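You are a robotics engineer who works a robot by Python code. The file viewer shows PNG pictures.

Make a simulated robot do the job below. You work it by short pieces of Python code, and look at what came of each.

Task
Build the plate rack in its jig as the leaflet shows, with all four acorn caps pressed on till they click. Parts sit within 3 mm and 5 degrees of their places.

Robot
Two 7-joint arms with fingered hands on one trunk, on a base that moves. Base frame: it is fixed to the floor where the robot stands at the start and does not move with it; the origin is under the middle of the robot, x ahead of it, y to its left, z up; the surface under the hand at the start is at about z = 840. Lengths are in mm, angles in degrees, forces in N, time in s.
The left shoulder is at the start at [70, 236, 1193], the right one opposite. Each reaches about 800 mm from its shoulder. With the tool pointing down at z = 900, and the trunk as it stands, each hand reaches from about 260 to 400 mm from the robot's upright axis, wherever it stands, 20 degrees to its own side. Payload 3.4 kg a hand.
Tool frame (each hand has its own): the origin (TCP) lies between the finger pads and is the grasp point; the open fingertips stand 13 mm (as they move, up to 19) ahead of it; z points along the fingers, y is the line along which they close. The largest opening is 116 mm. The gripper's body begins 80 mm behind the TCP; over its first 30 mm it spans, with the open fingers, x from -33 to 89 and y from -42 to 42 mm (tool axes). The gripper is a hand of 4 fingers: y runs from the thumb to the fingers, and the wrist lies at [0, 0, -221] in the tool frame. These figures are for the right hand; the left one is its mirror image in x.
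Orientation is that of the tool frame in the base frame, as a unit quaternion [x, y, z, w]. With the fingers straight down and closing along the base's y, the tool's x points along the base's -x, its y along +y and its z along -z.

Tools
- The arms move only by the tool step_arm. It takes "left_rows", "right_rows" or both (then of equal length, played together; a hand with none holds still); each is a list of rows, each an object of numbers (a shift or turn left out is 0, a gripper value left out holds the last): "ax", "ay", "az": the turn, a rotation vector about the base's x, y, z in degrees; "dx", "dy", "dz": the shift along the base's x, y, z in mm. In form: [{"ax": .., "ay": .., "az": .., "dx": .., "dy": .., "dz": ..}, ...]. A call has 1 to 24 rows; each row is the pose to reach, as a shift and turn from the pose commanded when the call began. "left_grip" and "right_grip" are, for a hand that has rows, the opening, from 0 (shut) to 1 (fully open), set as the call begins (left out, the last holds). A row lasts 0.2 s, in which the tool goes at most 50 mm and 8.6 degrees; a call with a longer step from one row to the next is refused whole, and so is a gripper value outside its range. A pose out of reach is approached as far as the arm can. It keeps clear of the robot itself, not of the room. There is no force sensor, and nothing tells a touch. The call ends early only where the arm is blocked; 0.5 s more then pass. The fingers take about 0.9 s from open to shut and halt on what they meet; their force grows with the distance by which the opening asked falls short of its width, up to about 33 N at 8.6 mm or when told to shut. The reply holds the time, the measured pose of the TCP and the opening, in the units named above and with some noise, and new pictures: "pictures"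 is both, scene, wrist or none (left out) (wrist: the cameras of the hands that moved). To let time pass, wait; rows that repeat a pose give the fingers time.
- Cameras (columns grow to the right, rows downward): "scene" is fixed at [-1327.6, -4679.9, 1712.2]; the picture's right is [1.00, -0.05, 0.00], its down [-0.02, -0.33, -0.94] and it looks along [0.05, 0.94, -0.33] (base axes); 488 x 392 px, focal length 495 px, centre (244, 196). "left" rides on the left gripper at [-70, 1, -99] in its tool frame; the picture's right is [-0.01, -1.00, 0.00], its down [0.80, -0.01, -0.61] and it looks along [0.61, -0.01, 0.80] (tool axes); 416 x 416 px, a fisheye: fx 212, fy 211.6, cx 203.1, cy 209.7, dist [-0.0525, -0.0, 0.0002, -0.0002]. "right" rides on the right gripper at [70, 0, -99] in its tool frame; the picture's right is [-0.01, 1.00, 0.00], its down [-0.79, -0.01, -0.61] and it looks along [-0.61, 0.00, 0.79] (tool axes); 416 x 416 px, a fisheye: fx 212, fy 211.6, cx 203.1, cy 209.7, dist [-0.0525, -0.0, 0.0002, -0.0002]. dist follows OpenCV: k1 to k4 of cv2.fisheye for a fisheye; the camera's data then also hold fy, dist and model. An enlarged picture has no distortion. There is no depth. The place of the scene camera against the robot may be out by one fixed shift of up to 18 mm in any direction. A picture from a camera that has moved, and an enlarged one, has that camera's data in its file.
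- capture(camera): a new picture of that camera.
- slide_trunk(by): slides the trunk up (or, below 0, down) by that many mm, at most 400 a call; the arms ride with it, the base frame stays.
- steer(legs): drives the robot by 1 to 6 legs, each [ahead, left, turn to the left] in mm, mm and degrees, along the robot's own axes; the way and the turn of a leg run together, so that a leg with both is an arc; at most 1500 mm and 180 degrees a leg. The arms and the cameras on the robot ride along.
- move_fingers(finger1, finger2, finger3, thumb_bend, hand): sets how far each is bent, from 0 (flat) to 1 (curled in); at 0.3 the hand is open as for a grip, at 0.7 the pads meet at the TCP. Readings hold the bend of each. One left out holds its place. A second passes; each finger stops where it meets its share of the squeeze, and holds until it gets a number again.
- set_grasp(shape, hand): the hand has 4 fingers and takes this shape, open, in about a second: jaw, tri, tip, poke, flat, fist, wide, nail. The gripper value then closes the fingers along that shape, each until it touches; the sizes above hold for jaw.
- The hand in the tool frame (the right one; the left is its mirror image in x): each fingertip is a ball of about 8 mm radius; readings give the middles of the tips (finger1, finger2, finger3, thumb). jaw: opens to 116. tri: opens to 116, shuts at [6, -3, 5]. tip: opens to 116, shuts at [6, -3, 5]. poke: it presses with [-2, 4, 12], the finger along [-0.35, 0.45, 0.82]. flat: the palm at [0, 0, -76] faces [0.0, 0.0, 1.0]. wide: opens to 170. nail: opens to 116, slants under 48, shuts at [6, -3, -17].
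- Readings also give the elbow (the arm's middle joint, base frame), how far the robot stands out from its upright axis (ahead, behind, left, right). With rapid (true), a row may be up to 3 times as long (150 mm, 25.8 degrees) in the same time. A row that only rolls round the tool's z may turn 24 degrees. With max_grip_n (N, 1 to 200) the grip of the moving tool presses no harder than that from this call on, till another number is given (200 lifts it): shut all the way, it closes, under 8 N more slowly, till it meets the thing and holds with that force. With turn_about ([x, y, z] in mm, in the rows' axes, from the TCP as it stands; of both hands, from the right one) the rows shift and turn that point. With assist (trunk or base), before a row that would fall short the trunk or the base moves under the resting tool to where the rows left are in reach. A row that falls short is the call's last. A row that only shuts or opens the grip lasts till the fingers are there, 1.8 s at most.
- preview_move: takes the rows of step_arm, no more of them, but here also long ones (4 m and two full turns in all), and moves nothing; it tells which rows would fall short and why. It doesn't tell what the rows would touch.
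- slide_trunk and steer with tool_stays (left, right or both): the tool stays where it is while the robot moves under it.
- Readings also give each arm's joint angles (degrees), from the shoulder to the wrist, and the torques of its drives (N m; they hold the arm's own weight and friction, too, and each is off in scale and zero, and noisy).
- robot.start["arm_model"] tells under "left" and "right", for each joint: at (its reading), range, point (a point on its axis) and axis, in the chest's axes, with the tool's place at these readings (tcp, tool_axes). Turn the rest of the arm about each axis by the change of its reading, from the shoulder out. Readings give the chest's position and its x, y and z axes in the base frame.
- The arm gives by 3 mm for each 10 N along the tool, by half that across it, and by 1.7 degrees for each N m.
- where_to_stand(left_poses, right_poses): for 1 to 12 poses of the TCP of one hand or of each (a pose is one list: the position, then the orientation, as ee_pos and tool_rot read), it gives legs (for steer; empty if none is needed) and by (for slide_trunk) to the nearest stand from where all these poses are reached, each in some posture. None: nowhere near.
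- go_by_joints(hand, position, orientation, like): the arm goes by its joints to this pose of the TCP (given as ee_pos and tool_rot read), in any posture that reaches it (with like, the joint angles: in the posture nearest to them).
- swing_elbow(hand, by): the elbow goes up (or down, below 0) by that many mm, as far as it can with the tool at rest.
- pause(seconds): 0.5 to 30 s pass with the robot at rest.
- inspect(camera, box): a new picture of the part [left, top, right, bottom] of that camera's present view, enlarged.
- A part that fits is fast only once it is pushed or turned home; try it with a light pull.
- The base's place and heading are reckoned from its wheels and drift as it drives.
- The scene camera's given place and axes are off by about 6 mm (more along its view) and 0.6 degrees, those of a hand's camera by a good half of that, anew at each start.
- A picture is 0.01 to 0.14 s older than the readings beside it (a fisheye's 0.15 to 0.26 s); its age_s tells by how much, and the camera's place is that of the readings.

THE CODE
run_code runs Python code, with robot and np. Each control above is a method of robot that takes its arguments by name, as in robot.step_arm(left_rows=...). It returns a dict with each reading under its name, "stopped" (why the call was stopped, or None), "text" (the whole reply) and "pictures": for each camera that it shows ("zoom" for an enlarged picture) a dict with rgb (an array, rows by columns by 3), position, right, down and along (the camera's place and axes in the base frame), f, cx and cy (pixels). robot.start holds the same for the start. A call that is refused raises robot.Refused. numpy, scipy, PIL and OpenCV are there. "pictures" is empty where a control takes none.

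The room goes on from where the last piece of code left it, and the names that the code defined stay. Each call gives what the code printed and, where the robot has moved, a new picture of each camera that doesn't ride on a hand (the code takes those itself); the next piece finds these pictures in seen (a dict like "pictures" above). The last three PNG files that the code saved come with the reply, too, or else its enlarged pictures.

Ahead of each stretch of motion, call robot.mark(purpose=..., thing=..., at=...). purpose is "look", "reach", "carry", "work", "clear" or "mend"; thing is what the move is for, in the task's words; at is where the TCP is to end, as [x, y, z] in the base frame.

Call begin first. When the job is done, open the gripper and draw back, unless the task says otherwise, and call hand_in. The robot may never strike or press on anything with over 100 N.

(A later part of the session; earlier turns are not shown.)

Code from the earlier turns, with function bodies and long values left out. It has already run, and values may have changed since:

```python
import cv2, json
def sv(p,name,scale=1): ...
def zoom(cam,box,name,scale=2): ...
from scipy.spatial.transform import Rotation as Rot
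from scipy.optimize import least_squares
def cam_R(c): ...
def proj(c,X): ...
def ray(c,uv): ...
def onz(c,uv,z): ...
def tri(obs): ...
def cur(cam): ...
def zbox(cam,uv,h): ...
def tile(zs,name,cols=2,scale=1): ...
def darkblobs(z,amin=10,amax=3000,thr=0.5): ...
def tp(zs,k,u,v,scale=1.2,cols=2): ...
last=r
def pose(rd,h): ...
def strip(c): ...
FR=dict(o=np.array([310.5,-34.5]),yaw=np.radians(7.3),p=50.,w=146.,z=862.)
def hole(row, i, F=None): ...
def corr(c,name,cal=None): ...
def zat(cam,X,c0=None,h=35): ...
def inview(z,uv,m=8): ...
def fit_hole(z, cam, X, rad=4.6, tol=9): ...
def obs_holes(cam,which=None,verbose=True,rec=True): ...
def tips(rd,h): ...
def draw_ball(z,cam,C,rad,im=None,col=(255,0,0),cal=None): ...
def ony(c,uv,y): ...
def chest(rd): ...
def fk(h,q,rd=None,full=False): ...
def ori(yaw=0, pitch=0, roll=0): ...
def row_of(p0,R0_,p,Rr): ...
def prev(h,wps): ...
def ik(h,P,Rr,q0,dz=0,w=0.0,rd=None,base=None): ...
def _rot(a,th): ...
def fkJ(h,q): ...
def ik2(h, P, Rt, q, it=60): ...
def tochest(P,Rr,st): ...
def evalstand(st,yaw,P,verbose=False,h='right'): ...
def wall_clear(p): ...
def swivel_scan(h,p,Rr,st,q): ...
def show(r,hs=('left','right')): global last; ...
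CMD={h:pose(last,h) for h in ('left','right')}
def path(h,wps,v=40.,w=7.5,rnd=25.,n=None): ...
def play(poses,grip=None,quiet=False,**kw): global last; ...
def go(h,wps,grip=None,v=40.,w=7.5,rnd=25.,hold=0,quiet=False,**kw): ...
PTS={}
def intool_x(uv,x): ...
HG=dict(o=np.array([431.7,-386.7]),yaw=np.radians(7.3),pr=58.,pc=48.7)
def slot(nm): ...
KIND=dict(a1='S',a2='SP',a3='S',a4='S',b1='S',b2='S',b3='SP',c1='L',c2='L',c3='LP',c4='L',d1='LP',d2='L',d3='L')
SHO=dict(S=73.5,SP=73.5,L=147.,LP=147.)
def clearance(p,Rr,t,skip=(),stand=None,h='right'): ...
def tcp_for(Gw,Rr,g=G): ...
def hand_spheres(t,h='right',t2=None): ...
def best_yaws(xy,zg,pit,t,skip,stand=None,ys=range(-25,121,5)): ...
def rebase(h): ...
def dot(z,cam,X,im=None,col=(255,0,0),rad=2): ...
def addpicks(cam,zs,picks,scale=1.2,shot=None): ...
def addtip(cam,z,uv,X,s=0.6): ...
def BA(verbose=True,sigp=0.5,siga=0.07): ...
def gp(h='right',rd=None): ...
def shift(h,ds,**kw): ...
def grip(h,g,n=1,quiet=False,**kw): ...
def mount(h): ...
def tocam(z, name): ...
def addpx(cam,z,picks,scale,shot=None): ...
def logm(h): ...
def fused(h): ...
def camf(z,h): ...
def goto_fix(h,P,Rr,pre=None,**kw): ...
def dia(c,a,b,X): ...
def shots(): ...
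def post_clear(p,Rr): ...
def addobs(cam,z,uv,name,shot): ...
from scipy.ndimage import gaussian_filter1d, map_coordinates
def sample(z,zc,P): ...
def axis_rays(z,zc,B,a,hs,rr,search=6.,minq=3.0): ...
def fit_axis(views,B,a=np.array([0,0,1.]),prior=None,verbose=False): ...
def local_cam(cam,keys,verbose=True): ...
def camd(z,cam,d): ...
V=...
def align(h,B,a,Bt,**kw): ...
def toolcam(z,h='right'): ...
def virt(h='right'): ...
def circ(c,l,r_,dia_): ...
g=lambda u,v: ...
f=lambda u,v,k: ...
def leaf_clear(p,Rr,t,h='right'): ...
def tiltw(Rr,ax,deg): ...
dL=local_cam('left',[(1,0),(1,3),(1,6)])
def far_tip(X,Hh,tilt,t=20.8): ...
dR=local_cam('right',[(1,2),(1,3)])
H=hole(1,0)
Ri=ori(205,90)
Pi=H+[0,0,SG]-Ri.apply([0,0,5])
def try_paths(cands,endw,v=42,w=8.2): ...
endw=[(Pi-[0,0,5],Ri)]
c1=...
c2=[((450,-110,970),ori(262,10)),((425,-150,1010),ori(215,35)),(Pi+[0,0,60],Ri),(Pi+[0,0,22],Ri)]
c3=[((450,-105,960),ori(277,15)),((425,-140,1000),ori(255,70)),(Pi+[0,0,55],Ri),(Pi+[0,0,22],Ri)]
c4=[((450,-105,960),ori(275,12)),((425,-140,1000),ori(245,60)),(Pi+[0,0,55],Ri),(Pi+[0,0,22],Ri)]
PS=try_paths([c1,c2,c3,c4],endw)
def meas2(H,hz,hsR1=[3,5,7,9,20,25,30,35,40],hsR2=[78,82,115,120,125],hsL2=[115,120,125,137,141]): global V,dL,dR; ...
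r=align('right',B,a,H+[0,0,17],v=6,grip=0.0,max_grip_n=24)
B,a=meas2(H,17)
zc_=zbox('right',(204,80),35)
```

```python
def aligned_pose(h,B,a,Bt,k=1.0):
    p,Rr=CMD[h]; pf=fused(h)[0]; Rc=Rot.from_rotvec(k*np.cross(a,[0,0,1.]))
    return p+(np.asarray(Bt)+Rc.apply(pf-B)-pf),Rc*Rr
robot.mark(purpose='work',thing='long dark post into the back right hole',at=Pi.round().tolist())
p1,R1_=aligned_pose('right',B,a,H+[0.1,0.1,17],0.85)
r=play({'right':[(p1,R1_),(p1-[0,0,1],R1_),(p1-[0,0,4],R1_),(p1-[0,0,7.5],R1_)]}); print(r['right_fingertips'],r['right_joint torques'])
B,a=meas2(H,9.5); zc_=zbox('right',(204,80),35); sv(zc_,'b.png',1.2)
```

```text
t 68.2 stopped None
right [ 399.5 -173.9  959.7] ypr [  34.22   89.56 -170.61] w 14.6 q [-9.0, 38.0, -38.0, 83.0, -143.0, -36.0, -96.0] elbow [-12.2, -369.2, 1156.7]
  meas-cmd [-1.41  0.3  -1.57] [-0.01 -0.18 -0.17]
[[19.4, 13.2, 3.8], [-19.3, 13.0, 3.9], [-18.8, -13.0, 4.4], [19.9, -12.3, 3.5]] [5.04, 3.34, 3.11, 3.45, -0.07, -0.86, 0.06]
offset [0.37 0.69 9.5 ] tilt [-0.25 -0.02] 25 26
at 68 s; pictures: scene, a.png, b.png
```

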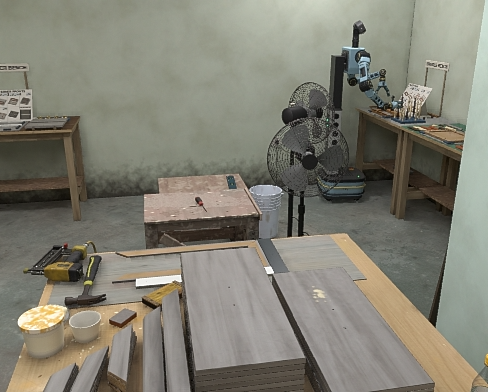

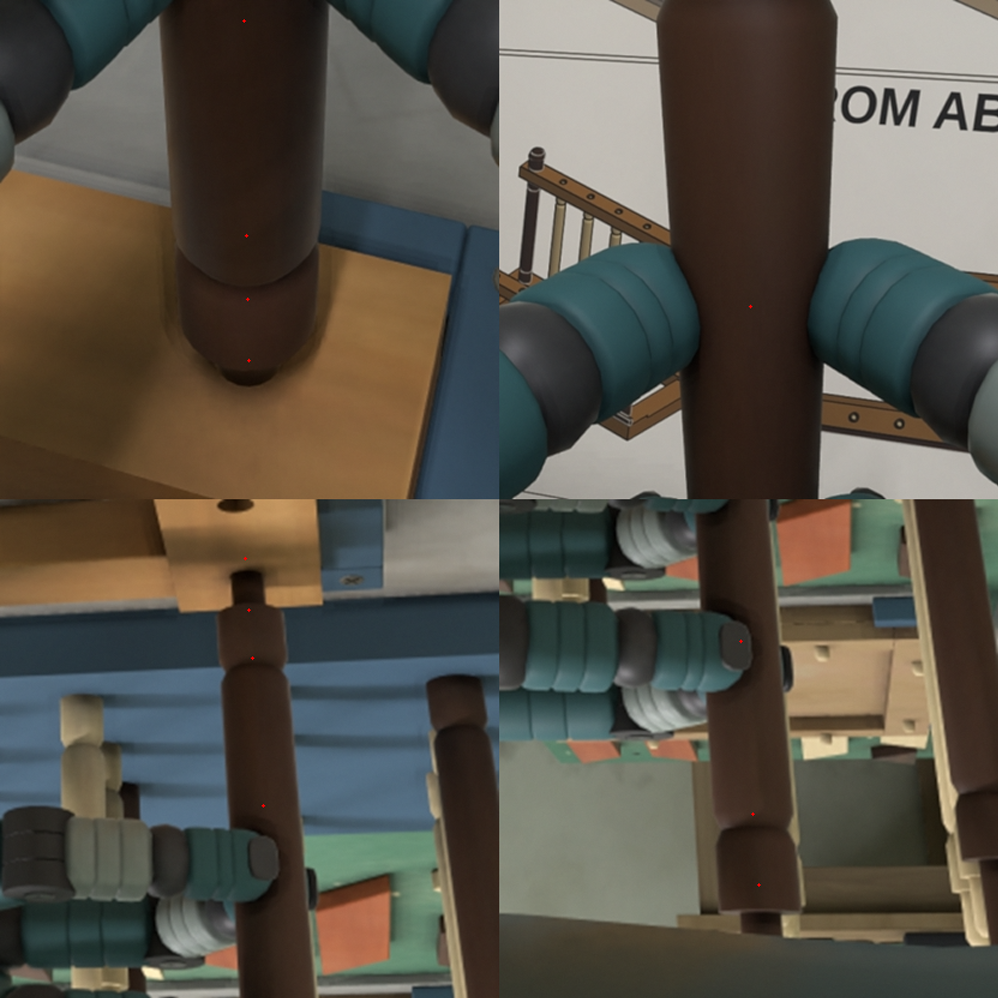

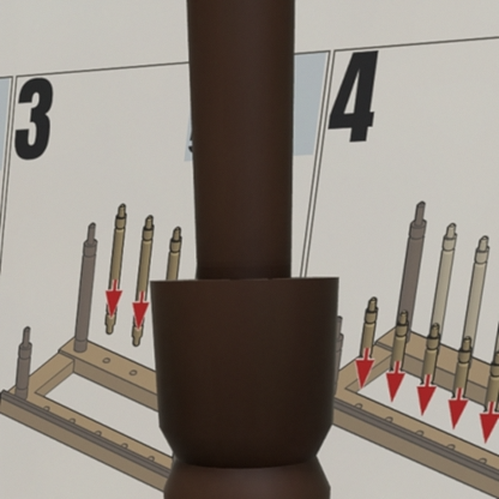

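```python
r=shift('right',[[0,0,-10]],v=5); print(r['right_fingertips'],r['right_joint torques'])
za=zat('left',H+[0,0,10],None,8)
r=shift('right',[[0,0,-4]],v=5); print(r['right_fingertips'],r['right_joint torques'])
zb=zat('left',H+[0,0,10],None,8)
tile([za,zb,zbox('right',(204,80),35),zat('right',H,None,30)],'a.png',scale=1.2)
```

```text
t 69.4 stopped None
right [ 399.8 -175.4  950.4] ypr [  43.42   89.53 -161.49] w 14.6 q [-6.0, 38.0, -40.0, 80.0, -142.0, -39.0, -96.0] elbow [-2.6, -369.1, 1158.2]
  meas-cmd [-1.11 -1.2  -0.87] [ 0.07 -0.16 -0.09]
[[19.4, 13.2, 3.8], [-19.3, 13.0, 3.9], [-18.8, -13.0, 4.4], [19.9, -12.3, 3.5]] [3.98, 4.3, 2.54, 3.0, 0.08, -0.44, 0.01]
t 70.0 stopped None
right [ 399.7 -175.2  950. ] ypr [  26.36   89.33 -178.29] w 14.6 q [-6.0, 38.0, -41.0, 79.0, -142.0, -39.0, -96.0] elbow [-1.9, -365.5, 1153.1]
  meas-cmd [-1.21 -1.    2.73] [ 0.04 -0.42 -0.35]
[[19.4, 13.2, 3.8], [-19.3, 13.0, 3.9], [-18.8, -13.0, 4.4], [19.9, -12.3, 3.5]] [0.11, 3.74, -0.07, -0.64, 0.08, 1.73, 0.05]
at 70 s; pictures: scene, a.png
```

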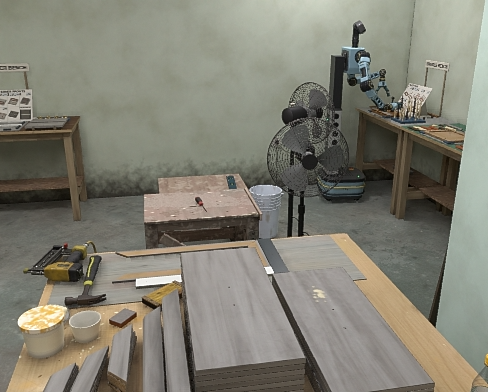

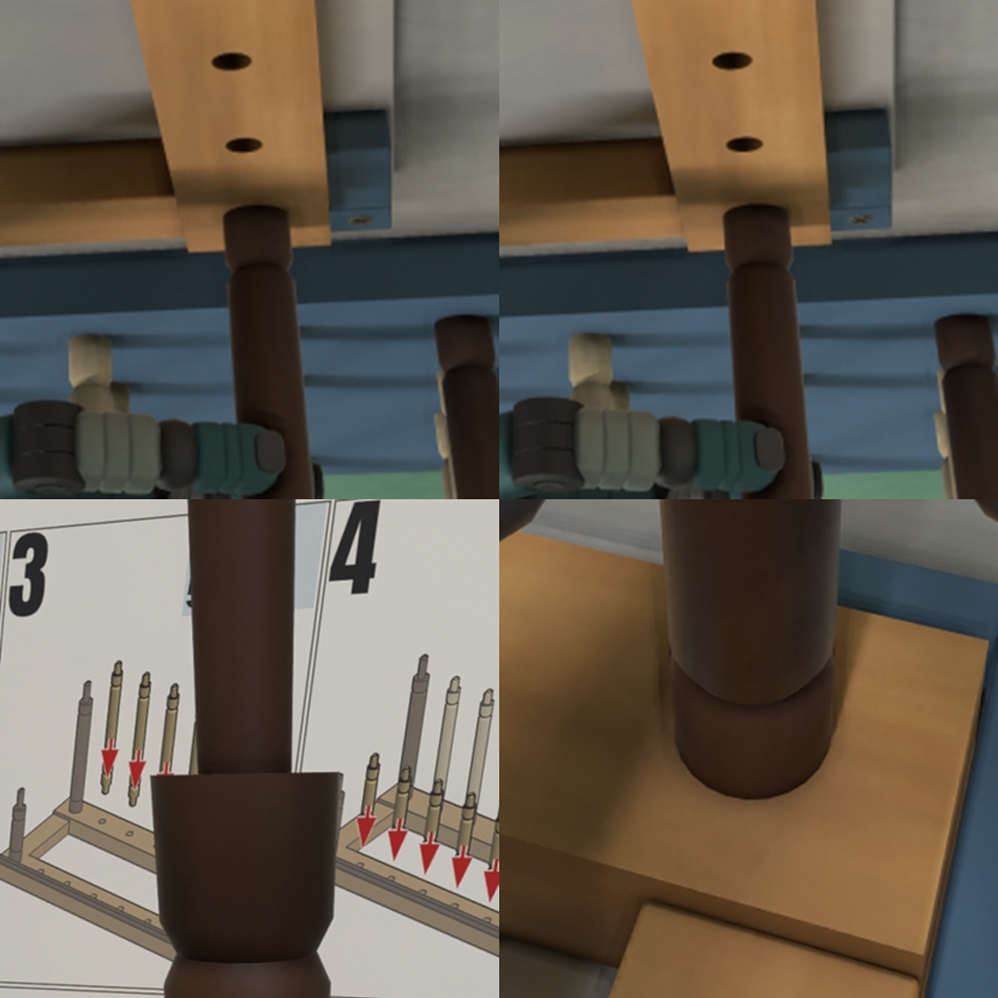

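```python
r=shift('right',[[0,0,6.8]],v=5); print(r['right_fingertips'],r['right_joint torques'])
zc2=zat('left',H+[0,0,10],None,8)
tile([zb,zc2,zbox('right',(204,80),35),zat('right',H,None,30)],'a.png',scale=1.2)
```

```text
t 70.9 stopped None
right [ 399.3 -174.5  953.1] ypr [  57.45   89.66 -147.45] w 14.6 q [-7.0, 39.0, -40.0, 81.0, -141.0, -38.0, -97.0] elbow [-6.4, -369.8, 1157.9]
  meas-cmd [-1.61 -0.3  -0.97] [ 0.03 -0.   -0.09]
[[19.4, 13.2, 3.8], [-19.3, 13.0, 3.9], [-18.8, -13.0, 4.4], [19.9, -12.3, 3.5]] [4.97, 4.08, 3.0, 3.45, -0.09, -1.0, 0.04]
at 71 s; pictures: scene, a.png
```

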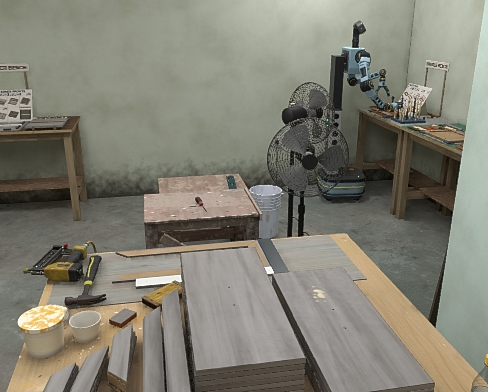

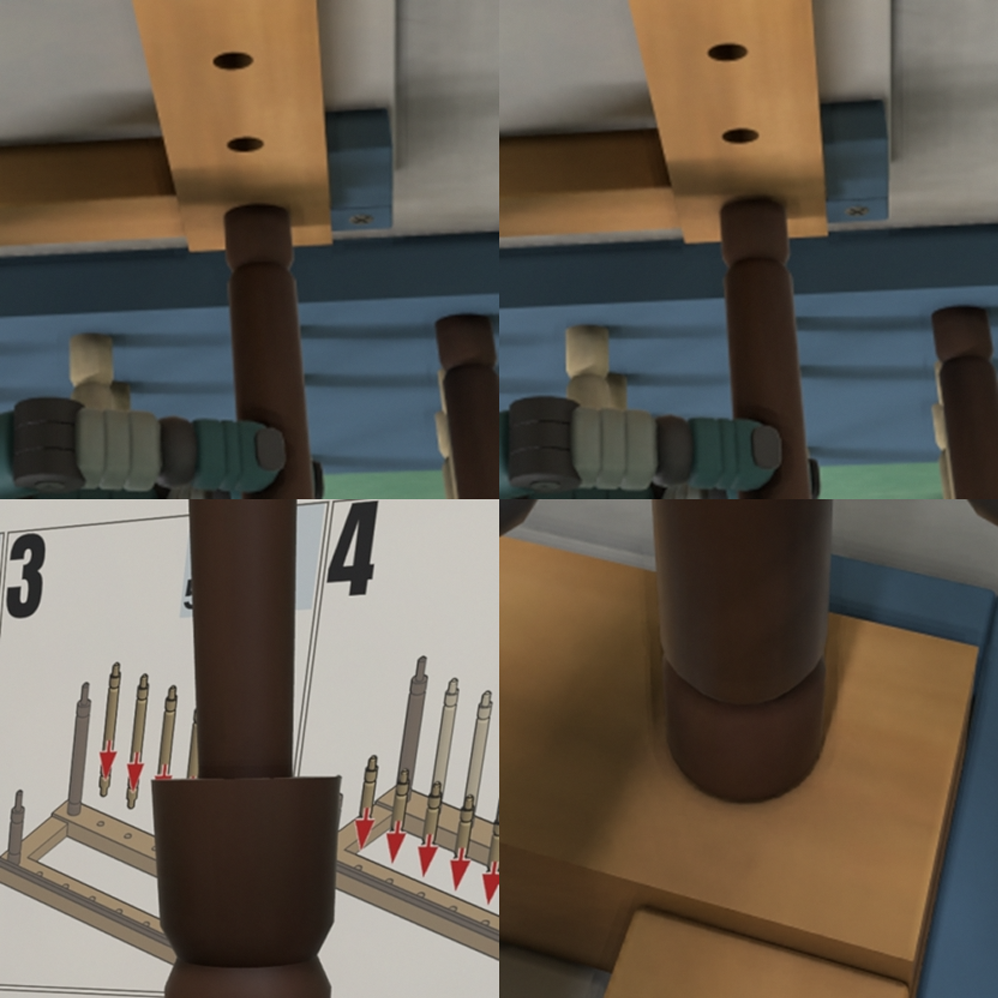

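```python
def ring(C,r_,n=36): 
    t=np.linspace(0,2*np.pi,n,endpoint=False); return np.asarray(C)+r_*np.stack([np.cos(t),np.sin(t),0*t],1)
def seat_view(z,k,keys,r_=8.8,cam='left',half=70,sc=3):
    ds=[hole(*q)-f_[1] for q in keys for f_ in [fit_hole(z,cam,hole(*q))] if f_ is not None]; d=np.mean(ds,0)
    zc=camd(z,cam,d); u0=proj(zc,hole(*k)); M=np.array([[sc,0,half*sc-u0[0]*sc],[0,sc,half*sc-u0[1]*sc]],float)
    im=cv2.warpAffine(z['rgb'],M,(2*half*sc,2*half*sc),flags=cv2.INTER_CUBIC); im=(255*(im/255.)**0.7).astype(np.uint8)
    for uu in proj(zc,ring(hole(*k),r_)): cv2.circle(im,tuple(np.round(uu*sc+M[:,2]).astype(int)),1,(0,255,0),-1)
    return im
ims=[seat_view(z,(1,0),[(1,1)]) for z in (zb,zc2)]
r=shift('right',[[0,0,-14]],v=7); print(r['right_fingertips'],r['right_joint torques'])
zd=zat('left',H+[0,0,10],None,8)
r=shift('right',[[0,0,14.5]],v=7); print(r['right_fingertips'],r['right_joint torques'])
ze=zat('left',H+[0,0,10],None,8)
tile(ims+[seat_view(z,(1,0),[(1,1)]) for z in (zd,ze)],'a.png'); sv(zbox('right',(204,80),35),'b.png')
```

```text
t 71.9 stopped None
right [ 400.4 -174.   950.8] ypr [ 16.19  88.78 171.44] w 14.4 q [-5.0, 38.0, -42.0, 78.0, -142.0, -40.0, -96.0] elbow [0.0, -363.3, 1156.9]
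  meas-cmd [-0.51  0.2  10.73] [ 0.08 -0.99 -0.25]
[[19.4, 13.2, 3.8], [-19.3, 13.0, 3.9], [-18.8, -13.0, 4.4], [19.9, -12.3, 3.5]] [-5.3, 3.74, -3.66, -5.6, 0.22, 5.0, 0.05]
t 73.0 stopped None
right [ 399.5 -174.1  953.5] ypr [  46.1    89.71 -158.72] w 14.8 q [-7.0, 39.0, -40.0, 81.0, -141.0, -38.0, -97.0] elbow [-2.5, -369.7, 1159.2]
  meas-cmd [-1.41  0.1  -1.07] [-0.05 -0.02 -0.17]
[[19.4, 13.2, 3.8], [-19.3, 13.0, 3.9], [-18.8, -13.0, 4.4], [19.9, -12.3, 3.5]] [5.06, 3.58, 3.06, 3.36, -0.09, -1.04, 0.09]
at 73 s; pictures: scene, a.png, b.png
```

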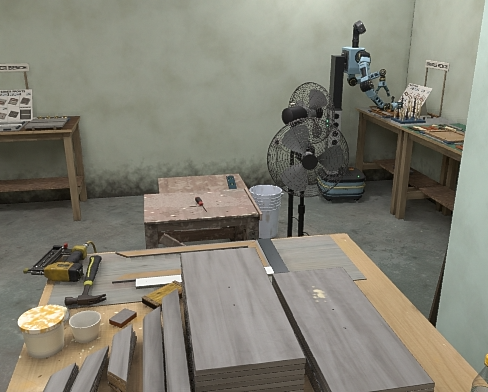

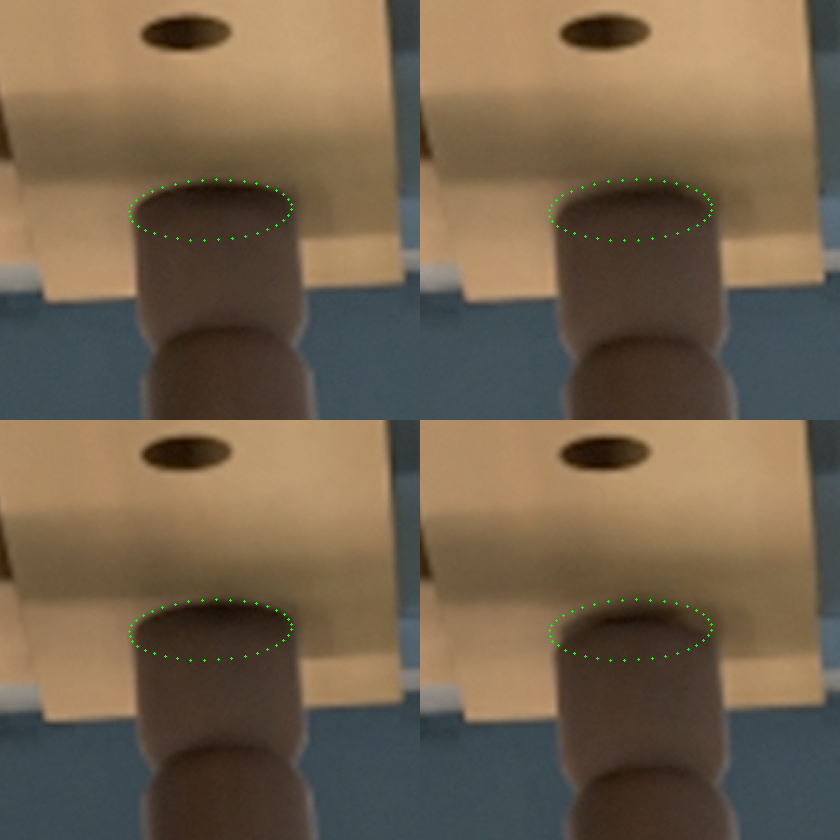

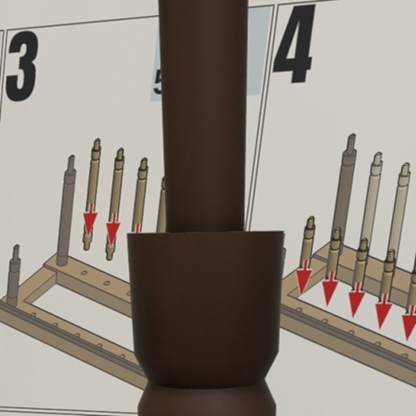

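```python
# holder grid from the calibrated tops
ks=['a3','a4','b2','b3','c3','d2','d3']
def _f(x):
    HG.update(o=x[:2],yaw=x[2],pr=x[3],pc=x[4]); return np.ravel([slot(k)-PTS[k][:2] for k in ks])
s_=least_squares(_f,[434,-390,0.13,60,49.3]); print(_f(s_.x),HG,np.degrees(HG['yaw']))
ZH=860.5; SHO.update(S=73.5,SP=73.5,L=147.3,LP=147.3)
STAND={k:(slot(k),ZH,KIND[k]) for k in KIND if k!='c3'}
STAND[(1,0)]=(hole(1,0)[:2],FR['z'],'LP')
G=np.array([19.1,0,4.6])
r=shift('right',[[0,0,-4]],v=6,quiet=True)
robot.mark(purpose='clear',thing='long dark post',at=(CMD['right'][0]-Ri.apply([0,0,45])).round().tolist())
r=grip('right',0.27,quiet=True,max_grip_n=200)
p,Rr=CMD['right']; Rg=ori(8,-25); Ga=np.r_[slot('a2'),ZH+73.5+7.3]
W=[(p-Rr.apply([0,0,45]),Rr),((352,-205,1010),ori(200,65)),((335,-250,1050),ori(160,10)),((325,-310,1045),ori(75,-10)),(tcp_for(Ga+[0,0,65],Rg),Rg),(tcp_for(Ga+[0,0,32],Rg),Rg)]
ps=path('right',W,v=50,w=14); print(len(ps),[clearance(*a,23)[0] for a in ps])
def steps(ps,h='right'):
    q=[CMD[h]]+list(ps); return max(np.linalg.norm(q[i+1][0]-q[i][0]) for i in range(len(ps))).round(1),np.degrees(max((q[i+1][1]*q[i][1].inv()).magnitude() for i in range(len(ps)))).round(1)
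print(steps(ps),prev('right',ps))
```

```text
[-0.09  0.33 -0.04 -0.06 -0.09 -0.08  0.26 -0.01 -0.01 -0.17 -0.5  -0.05  0.47  0.04] {'o': array([ 434.69, -390.22]), 'yaw': np.float64(0.13102305102040976), 'pr': np.float64(60.18856835993042), 'pc': np.float64(49.737892647793)} 7.507067842396733
22 [14.8, 31.3, 33.5, 35.4, 38.4, 42.7, 49.6, 56.7, 64.2, 60.3, 54.8, 54.0, 57.5, 61.9, 59.4, 60.0, 60.4, 53.5, 47.5, 42.5, 25.6, 14.5]
(np.float64(31.7), np.float64(13.3)) right hand would fall short: row 7, 8, 9, 10, 20 (row 7: joint 3, 7 at its end (1 is at the shoulder); short by 4.0 mm and 3.0 degrees; another posture of the arm reaches the last pose; with assist the robot looks for a place from which the rows are in reach)
right fingertips at the last pose, as now bent (base frame): [[304.0, -334.0, 973.0], [338.0, -329.0, 989.0], [345.0, -374.0, 989.0], [311.0, -380.0, 973.0]]
at 74 s; pictures: scene
```

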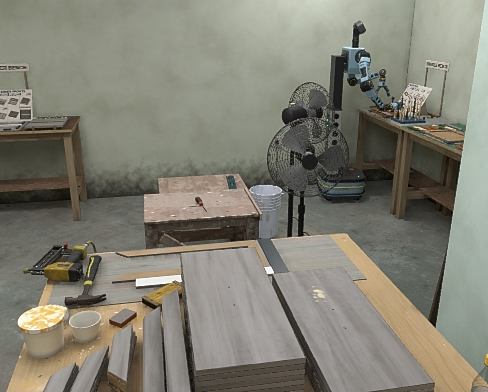

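```python
good=[]
for ym,pm,xm in [(190,65,352),(180,60,352),(210,60,360),(195,50,375),(170,55,360),(220,55,365)]:
    W=[(p-Rr.apply([0,0,45]),Rr),((xm,-215,1015),ori(ym,pm)),((340,-265,1055),ori(min(ym,200)-35,5)),((328,-320,1045),ori(70,-12)),(tcp_for(Ga+[0,0,65],Rg),Rg),(tcp_for(Ga+[0,0,32],Rg),Rg)]
    ps=path('right',W,v=48,w=13.5); t=prev('right',ps).split('\n')[0]; print(ym,pm,xm,len(ps),min(clearance(*a,23)[0] for a in ps[1:]),t[:130]); good.append(ps)
```

```text
190 65 352 22 14.5 right hand would fall short: row 8, 9, 10, 11, 20 (row 8: joint 3, 7 at its end (1 is at the shoulder); short by 11.0 mm and 10.0 
180 60 352 22 14.5 right hand would fall short: row 10, 20 (row 10: joint 3, 7 at its end (1 is at the shoulder); short by 10.0 mm and 9.0 degrees; a
210 60 360 23 14.5 right hand would fall short: row 21 (row 21: joint 5 at its end (1 is at the shoulder); short by 8.0 mm and 308.0 degrees; another
195 50 375 23 14.2 right hand would fall short: row 20, 21, 22, 23 (row 20: joint 5 at its end (1 is at the shoulder); short by 8.0 mm and 300.0 degr
170 55 360 22 14.5 right hand would fall short: row 19, 20, 21, 22 (row 19: joint 3, 5 at its end (1 is at the shoulder); short by 2.0 mm and 106.0 d
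220 55 365 24 14.5 right hand would fall short: row 22 (row 22: joint 5 at its end (1 is at the shoulder); short by 8.0 mm and 308.0 degrees; another
at 74 s; pictures: scene
```

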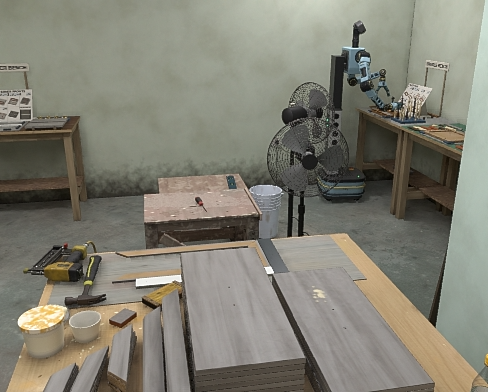

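```python
def rows_of(p0,R0_,ps):
    rows=[]; pv=np.zeros(3)
    for p,Rr in ps:
        rv=(Rr*R0_.inv()).as_rotvec(degrees=True); n=np.linalg.norm(rv)
        if n>1e-6:
            alt=rv*(n-360)/n
            if np.linalg.norm(alt-pv)<np.linalg.norm(rv-pv): rv=alt
        pv=rv; d=np.asarray(p,float)-p0
        rows.append(dict(dx=float(d[0]),dy=float(d[1]),dz=float(d[2]),ax=float(rv[0]),ay=float(rv[1]),az=float(rv[2])))
    return rows
def prev(h,wps): return robot.preview_move(**{h+'_rows':rows_of(*CMD[h],wps)})['text'].split('\n')[0]
def play(poses,grip=None,quiet=False,**kw):
    n=max(len(v) for v in poses.values()); args={}
    for h,ps in poses.items():
        ps=list(ps)+[ps[-1]]*(n-len(ps)); args[h+'_rows']=rows_of(*CMD[h],ps)
    for h,g in (grip or {}).items(): args[h+'_grip']=float(g)
    r=robot.step_arm(**args,**kw)
    global last; last=r
    for h,ps in poses.items():
        CMD[h]=(np.array(ps[-1][0],float),ps[-1][1]) if not r['stopped'] else pose(r,h)
    if not quiet or r['stopped']:
        show(r,tuple(poses))
        for h in poses: print('  meas-cmd',pose(r,h)[0]-CMD[h][0],(pose(r,h)[1]*CMD[h][1].inv()).as_rotvec(degrees=True),'tips',r[h+'_fingertips'])
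    return r
for k in (2,3,5): print(k,prev('right',good[k])[:200])
```

```text
2 every row is in reach
3 every row is in reach
5 every row is in reach
at 74 s; pictures: scene
```

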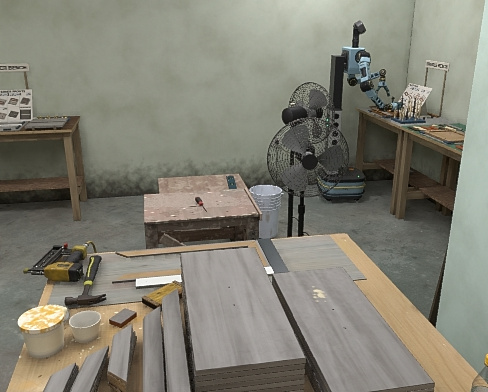

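```python
W1=[(p-Rr.apply([0,0,45]),Rr),((360,-215,1015),ori(210,60)),((340,-265,1055),ori(165,5))]
ps=path('right',W1,v=40,w=8.2); print(len(ps),steps(ps),prev('right',ps))
if 'every' in prev('right',ps):
    r=play({'right':ps})
    if not r['stopped']:
        o=obs_holes('right',verbose=False); print(len(o))
        robot.mark(purpose='reach',thing='short dark post',at=tcp_for(Ga,Rg,G).round().tolist())
        W2=[((328,-320,1045),ori(70,-12)),(tcp_for(Ga+[0,0,65],Rg,G),Rg),(tcp_for(Ga+[0,0,32],Rg,G),Rg)]
        ps=path('right',W2,v=45,w=12); print(len(ps),steps(ps),prev('right',ps))
        r=play({'right':ps+[ps[-1]]},{'right':0.17},rapid=True)
c0=cur('right'); S0=np.r_[slot('a2'),ZH+73.5]
tile([c0,zat('right',S0+[0,0,10],c0,30),zat('right',S0-[0,0,60],c0,25),zat('left',hole(1,0)+[0,0,10],None,12)],'a.png',scale=1.2)
```

```text
16 (np.float64(25.9), np.float64(7.7)) every row is in reach
t 78.2 stopped None
right [ 339.6 -266.1 1054.1] ypr [165.06   5.     0.27] w 32.0 q [9.0, 42.0, -13.0, 120.0, -137.0, 108.0, -46.0] elbow [60.0, -387.3, 1181.9]
  meas-cmd [-0.4 -1.1 -0.9] [-0.26  0.07  0.04] tips [[18.6, 22.6, 3.6], [-18.9, 22.7, 4.4], [-18.7, -22.9, 4.2], [19.1, -24.4, 4.7]]
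6
16 (np.float64(19.3), np.float64(11.8)) every row is in reach
t 82.0 stopped None
right [ 323.7 -354.4  984.3] ypr [  8.11 -24.89  -0.03] w 19.8 q [-22.0, 22.0, 20.0, 119.0, -146.0, 79.0, 76.0] elbow [-67.9, -326.3, 1141.3]
  meas-cmd [-0.36  0.1  -1.24] [-0.04  0.1   0.1 ] tips [[19.0, 18.3, 3.8], [-18.8, 18.2, 4.0], [-19.3, -18.5, 4.3], [19.0, -16.9, 5.4]]
at 82 s; pictures: scene, a.png
```

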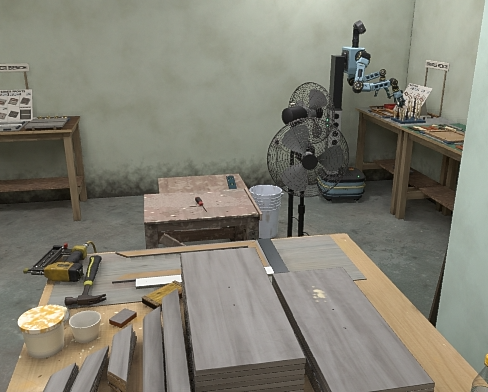

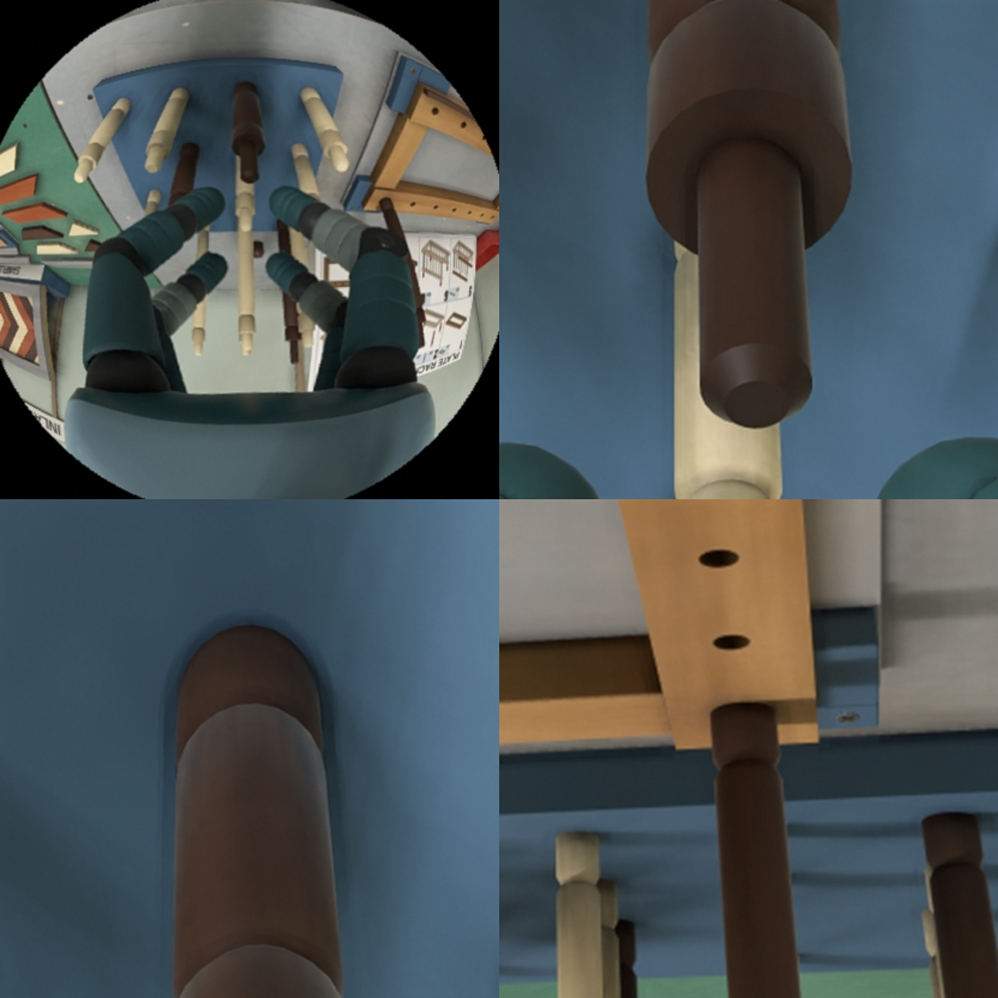

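```python
SH={'SP':dict(L=73.5,T=26.,Rc=8.8,Rt=4.4,Rf=2.6),'LP':dict(L=147.3,T=26.,Rc=8.8,Rt=4.4,Rf=2.6),'S':dict(L=73.5,T=14.,Rc=7.1,Rt=4.4,Rf=2.6),'L':dict(L=147.3,T=14.,Rc=7.1,Rt=4.4,Rf=2.6)}
def edge_px(z,uv,n2,half):
    s=np.arange(-half,half+.01,0.25); P=uv[None,None,:]+s[None,:,None]*n2+np.linspace(-2,2,5)[:,None,None]*np.array([-n2[1],n2[0]])
    Hh,Ww=z['rgb'].shape[:2]
    if P.min()<1 or P[...,0].max()>Ww-2 or P[...,1].max()>Hh-2: return None
    if 'lg' not in z: z['lg']=np.log(z['rgb'].astype(np.float32)+25)
    col=cv2.remap(z['lg'],P[...,0].astype(np.float32),P[...,1].astype(np.float32),cv2.INTER_CUBIC).mean(0)
    g=np.linalg.norm(gaussian_filter1d(col,3.5,axis=0,order=1),axis=1)*4; k=int(np.argmax(g*(1-0.35*(s/half)**2)))
    if k<2 or k>len(s)-3 or g[k]<0.02: return None
    return uv+n2*s[k],g[k]
def frame_of(B,a,C):
    e1=C-B; e1=e1-a*(e1@a); rho=np.linalg.norm(e1); e1/=rho; return e1,np.cross(a,e1),rho
def features(kind,parts):
    s=SH[kind]; L,T=s['L'],s['T']; F=[]
    if 'top' in parts:
        F+=[('c',L+T,'Rf',ph) for ph in (150,165,180,195,210)]
        F+=[('s',L+h,'Rt',sg) for h in np.linspace(T-8,T-4.5,3) for sg in (1,-1)]
    if 'shoulder' in parts:
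        F+=[('c',L,'Rc',ph) for ph in (-60,-45,-30,-15,0,15,30,45,60)]
        F+=[('s',L-h,'Rc',sg) for h in (1.5,3.5,5.5,7.5) for sg in (1,-1)]
    if 'body' in parts: F+=[('b',h,'Rb',sg) for h in np.linspace(20,L-22,7) for sg in (1,-1)]
    if 'low' in parts:
        F+=[('c',0,'Rl',ph) for ph in (-50,-35,-20,-10,0,10,20,35,50)]+[('s',h,'Rl',sg) for h in (1.5,4,6.5) for sg in (1,-1)]
    return F
def fpoint(ft,B,a,C,rad):
    t,h,rn,v=ft; X=B+a*h; e1,e2,rho=frame_of(X,a,C); r_=rad[rn]
    ph=np.radians(v) if t=='c' else v*np.arccos(min(r_/rho,1))
    d=np.cos(ph)*e1+np.sin(ph)*e2
    return X+r_*d,(np.cross(a,d) if t=='c' else a)
def fit_sp(kind,views,B,a=(0,0,1.),prior=None,free=(),searches=(3.0,1.2,0.7),verbose=False,feats=None):
    """views [(z,zc,parts)]; returns lower-shoulder centre B, axis a, info"""
    s=SH[kind]; rad=dict(Rc=s['Rc'],Rt=s['Rt'],Rf=s['Rf'],Rl=s.get('Rl',s['Rc']),Rb=s['Rc']); rad0=dict(rad); free=list(free)+['Rb']
    a=np.array(a,float); x=np.r_[B,a[0]/a[2]*100,a[1]/a[2]*100,[rad[k] for k in free]]; x0=x.copy()
    def un(x):
        a=np.array([x[3]/100,x[4]/100,1]); r_=dict(rad0); r_.update(zip(free,x[5:])); return x[:3],a/np.linalg.norm(a),r_
    for se in searches:
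        B,a,rad=un(x); M=[]
        for z,zc,parts in views:
            C=np.asarray(zc['position'])
            for ft in (parts if isinstance(parts,list) else features(kind,parts)):
                P,tg=fpoint(ft,B,a,C,rad); uv=proj(zc,P); t2=proj(zc,P+0.1*tg)-uv; t2/=np.linalg.norm(t2); n2=np.array([t2[1],-t2[0]])
                vd=(P-C)/np.linalg.norm(P-C); n3=np.cross(vd,tg); n3/=np.linalg.norm(n3); px=abs((proj(zc,P+0.1*n3)-uv)@n2)*10
                e=edge_px(z,uv,n2,max(se*px,3.5))
                if e is not None: M.append((zc,C,ft,e[0],n2,px,z))
        def f(x):
            B,a,rad=un(x)
            e=[(proj(zc,fpoint(ft,B,a,C,rad)[0])-t)@n2/px/np.hypot(0.2 if ft[0]=='b' else 0.1,0.4/px) for zc,C,ft,t,n2,px,_ in M]
            return np.r_[e,(x[:5]-x0[:5])/20,(x[5:]-x0[5:])/0.7]
        def g(x):
            e=f(x); n=len(M); e[:n]=np.sign(e[:n])*np.sqrt(2*np.log1p(e[:n]**2/2)) if se<2 else np.sign(e[:n])*np.sqrt(2*(np.sqrt(1+e[:n]**2)-1))
            return np.r_[e,prior(*un(x)[:2])] if prior else e
        sol=least_squares(g,x); x=sol.x
    B,a,rad=un(x); e=f(x)[:len(M)]
    sd=np.sqrt(np.diag(np.linalg.pinv(sol.jac.T@sol.jac)))
    info=dict(n=len(M),inl=int((np.abs(e)<2.5).sum()),rad=rad,M=M,e=e,sd=sd,low=sum(1 for m,ee in zip(M,e) if m[2][0]=='c' and m[2][1]==0 and abs(ee)<2.5))
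    if verbose: print('fit',B,'tilt',np.degrees(a[:2]),info['inl'],'/',info['n'],{k:round(float(rad[k]),2) for k in free},'sd',sd[:5])
    return B,a,info
def draw_fit(views,B,a,info,gamma=0.7):
    ims=[]
    for z,zc,parts in views:
        im=(255*(z['rgb']/255.)**gamma).astype(np.uint8)
        for m,e in zip(info['M'],info['e']):
            if m[6] is z:
                cv2.circle(im,tuple(np.round(m[3]).astype(int)),1,(0,255,0) if abs(e)<2.5 else (255,0,0),-1)
        ims.append(im)
    return ims
def strip(c): return {k:v for k,v in c.items() if k not in ('rgb','lg')}
res=BA(); 
B0=np.r_[slot('a2'),ZH]
zt=zat('right',B0+[0,0,84],c0,36); zb_=zat('right',B0+[0,0,25],c0,30)
V=[(zt,camf(zt,'right'),('top','shoulder')),(zb_,camf(zb_,'right'),('low','body'))]
B,a,info=fit_sp('SP',V,B0,prior=lambda B,a:[(B[2]-ZH)/0.5],free=('Rc','Rt','Rf','Rl'),verbose=True); print(B-B0)
B,a,info=fit_sp('SP',V,B0,prior=lambda B,a:[(B[2]-ZH)/0.5,a[0]/0.01],free=('Rf',),verbose=True); print(B-B0)
tile(draw_fit(V,B,a,info),'a.png',scale=1.5)
```

```text
left rot [ 0.28 -0.1  -0.27] shift [ 3.42 -2.17  4.74] sd [0.06 0.08 0.07] [0.57 0.6  0.61]
right rot [0.16 0.13 0.45] shift [-1.96 -0.33  2.68] sd [0.07 0.05 0.05] [0.26 0.42 0.44]
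frame [317.42 -37.56] yaw 7.42 p 48.06 w 140.20 z 867.74 sd [0.3  0.29 0.   0.05 0.17 0.48] epochs {1: array([ 0.09, -0.25, -0.  ])}
n 137 rms mm 0.26 max 0.79 ('H', 1, 6) shot rms 0.44
fit [ 306.7  -356.11  860.48] tilt [0.3  0.03] 55 / 56 {'Rc': 8.74, 'Rt': 4.38, 'Rf': 2.64, 'Rl': 8.9, 'Rb': 8.9} sd [0.23 0.06 0.49 0.26 0.08]
[-2.14  0.52 -0.02]
fit [ 306.53 -356.15  860.59] tilt [0.41 0.06] 55 / 56 {'Rf': 2.51, 'Rb': 8.89} sd [0.15 0.05 0.38 0.17 0.07]
[-2.32  0.49  0.09]
at 82 s; pictures: a.png
```

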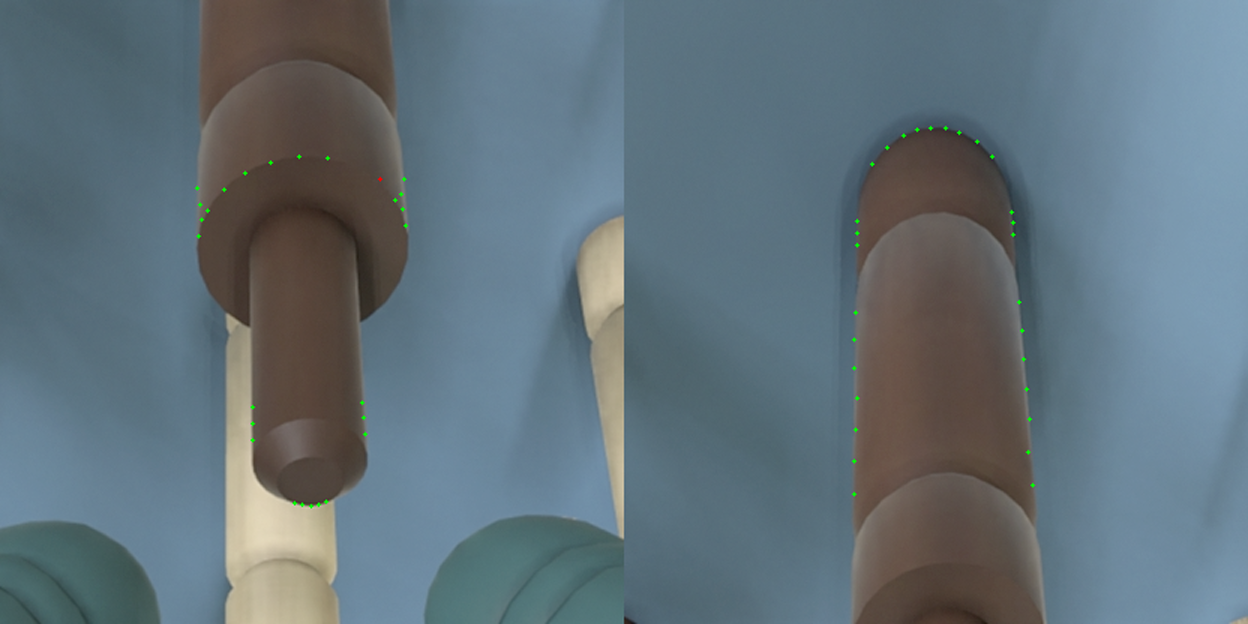

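```python
def gpf(h='right'):
    pf,Rr,_=fused(h); return pf+Rr.apply(G)
Gt=B+a*(73.5+7.3); d=Gt-gpf(); print(d)
r=shift('right',[[d[0],d[1],-10],d],v=12,rnd=5)
def sp_views(kind,B,parts_top=('top','shoulder'),low=True,cam='right',dcam=None):
    s=SH[kind]; c0=cur(cam); zt=zat(cam,B+[0,0,s['L']+s['T']*0.35],c0,42); cf=(lambda z: camf(z,cam)) if dcam is None else (lambda z: camd(z,cam,dcam))
    V=[(zt,cf(zt),parts_top)]
    if low:
        zb=zat(cam,B+[0,0,12],c0,24); V.append((zb,cf(zb),('low',)))
    return V
def check_grasp(kind,B,a,zprior,sig=1.0,low=True,draw='a.png',extra=[]):
    V=sp_views(kind,B,low=low); B,a,info=fit_sp(kind,V,B,a,prior=lambda B,a:[(B[2]-zprior)/sig,a[0]/0.012,a[1]/0.012],verbose=True)
    pf,Rr,_=fused('right'); g=pf+Rr.apply(G); hg=(g-B)@a; off=B+a*hg-g
    e1=Rr.apply([0,1,0]); e0=np.cross(e1,[0,0,1.]); print('tip height over shoulder %.2f, part off centre: away %.2f, left %.2f'%(hg-SH[kind]['L'],off@e0,off@e1))
    if draw: tile(draw_fit(V,B,a,info)+extra,draw,scale=1.2)
    return B,a,off,hg-SH[kind]['L']
zl=zat('left',Gt,None,8)
B,a,off,hg=check_grasp('SP',B,a,B[2],0.6,extra=[zl['rgb']]); sv(zl,'b.png',2)
```

```text
[ -2.07   1.22 -30.93]
t 83.4 stopped None
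right [ 322.1 -354.1  953. ] ypr [  8.11 -24.89  -0.03] w 19.8 q [-23.0, 21.0, 19.0, 115.0, -148.0, 74.0, 74.0] elbow [-72.0, -319.8, 1140.1]
  meas-cmd [ 0.11 -0.82 -1.61] [-0.04  0.1   0.1 ] tips [[19.0, 18.3, 3.8], [-18.8, 18.2, 4.0], [-19.3, -18.5, 4.3], [19.0, -16.9, 5.4]]
fit [ 307.35 -356.6   860.78] tilt [0.54 0.14] 43 / 43 {'Rb': 8.8} sd [0.08 0.05 0.15 0.16 0.07]
tip height over shoulder 6.73, part off centre: away 1.32, left -0.52
at 83 s; pictures: scene, a.png, b.png
```

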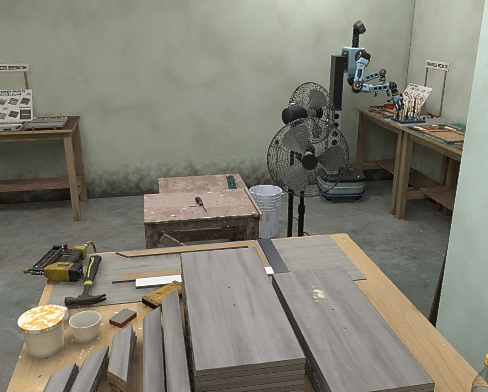

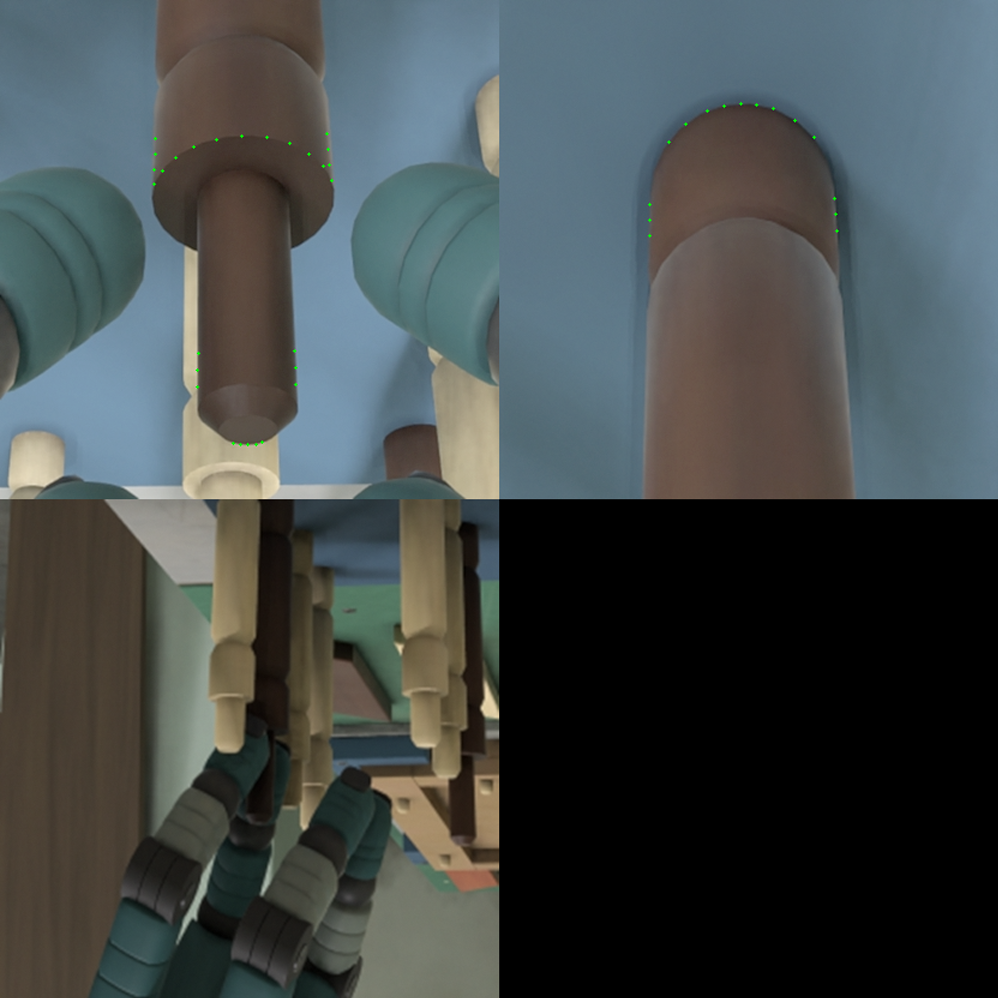

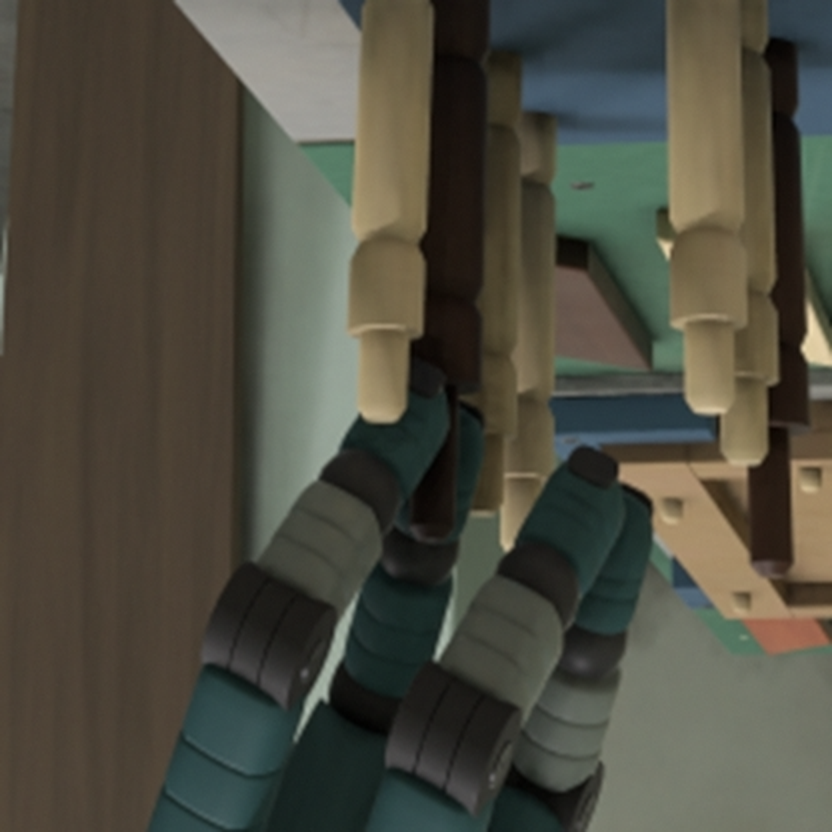

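```python
Rr=CMD['right'][1]; e1=Rr.apply([0,1,0]); e0=np.cross(e1,[0,0,1.])
r=shift('right',[1.8*e0-0.4*e1],v=10,quiet=True)
B,a,off,hg=check_grasp('SP',B,a,B[2],0.6,draw=None)
if abs(off@e0+0.5)<0.7:
    r=grip('right',0.0,max_grip_n=4)
    zl=zat('left',Gt,None,8)
    B,a,off,hg=check_grasp('SP',B,a,B[2],0.6,extra=[zl['rgb']])
```

```text
fit [ 308.45 -356.24  861.39] tilt [0.61 0.17] 42 / 42 {'Rb': 8.8} sd [0.08 0.05 0.15 0.17 0.07]
tip height over shoulder 5.90, part off centre: away 0.66, left -0.67
at 84 s; pictures: scene, 701_zoom.png, 704_zoom.png
```

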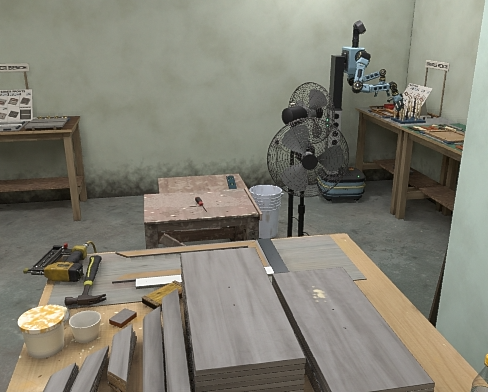

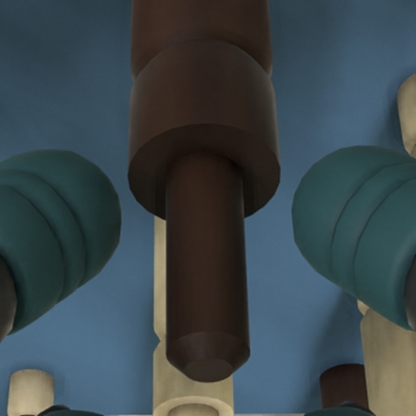

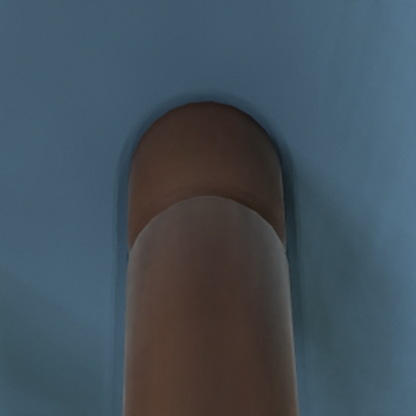

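```python
show(robot.pause(seconds=0.5),('right',))
B,a,off,hg=check_grasp('SP',B,a,860.7,0.6,draw=None)
zl=zat('left',Gt,None,8); sv(zl,'b.png',2)
```

```text
t 84.4 stopped None
right [ 323.9 -352.9  952.8] ypr [  8.11 -24.78  -0.02] w 19.8 q [-22.0, 21.0, 19.0, 115.0, -148.0, 74.0, 74.0] elbow [-71.5, -319.4, 1141.1]
fit [ 307.63 -356.19  861.5 ] tilt [0.57 0.21] 43 / 43 {'Rb': 8.8} sd [0.08 0.05 0.15 0.16 0.07]
tip height over shoulder 5.86, part off centre: away -0.29, left -0.38
at 84 s; pictures: scene, b.png
```

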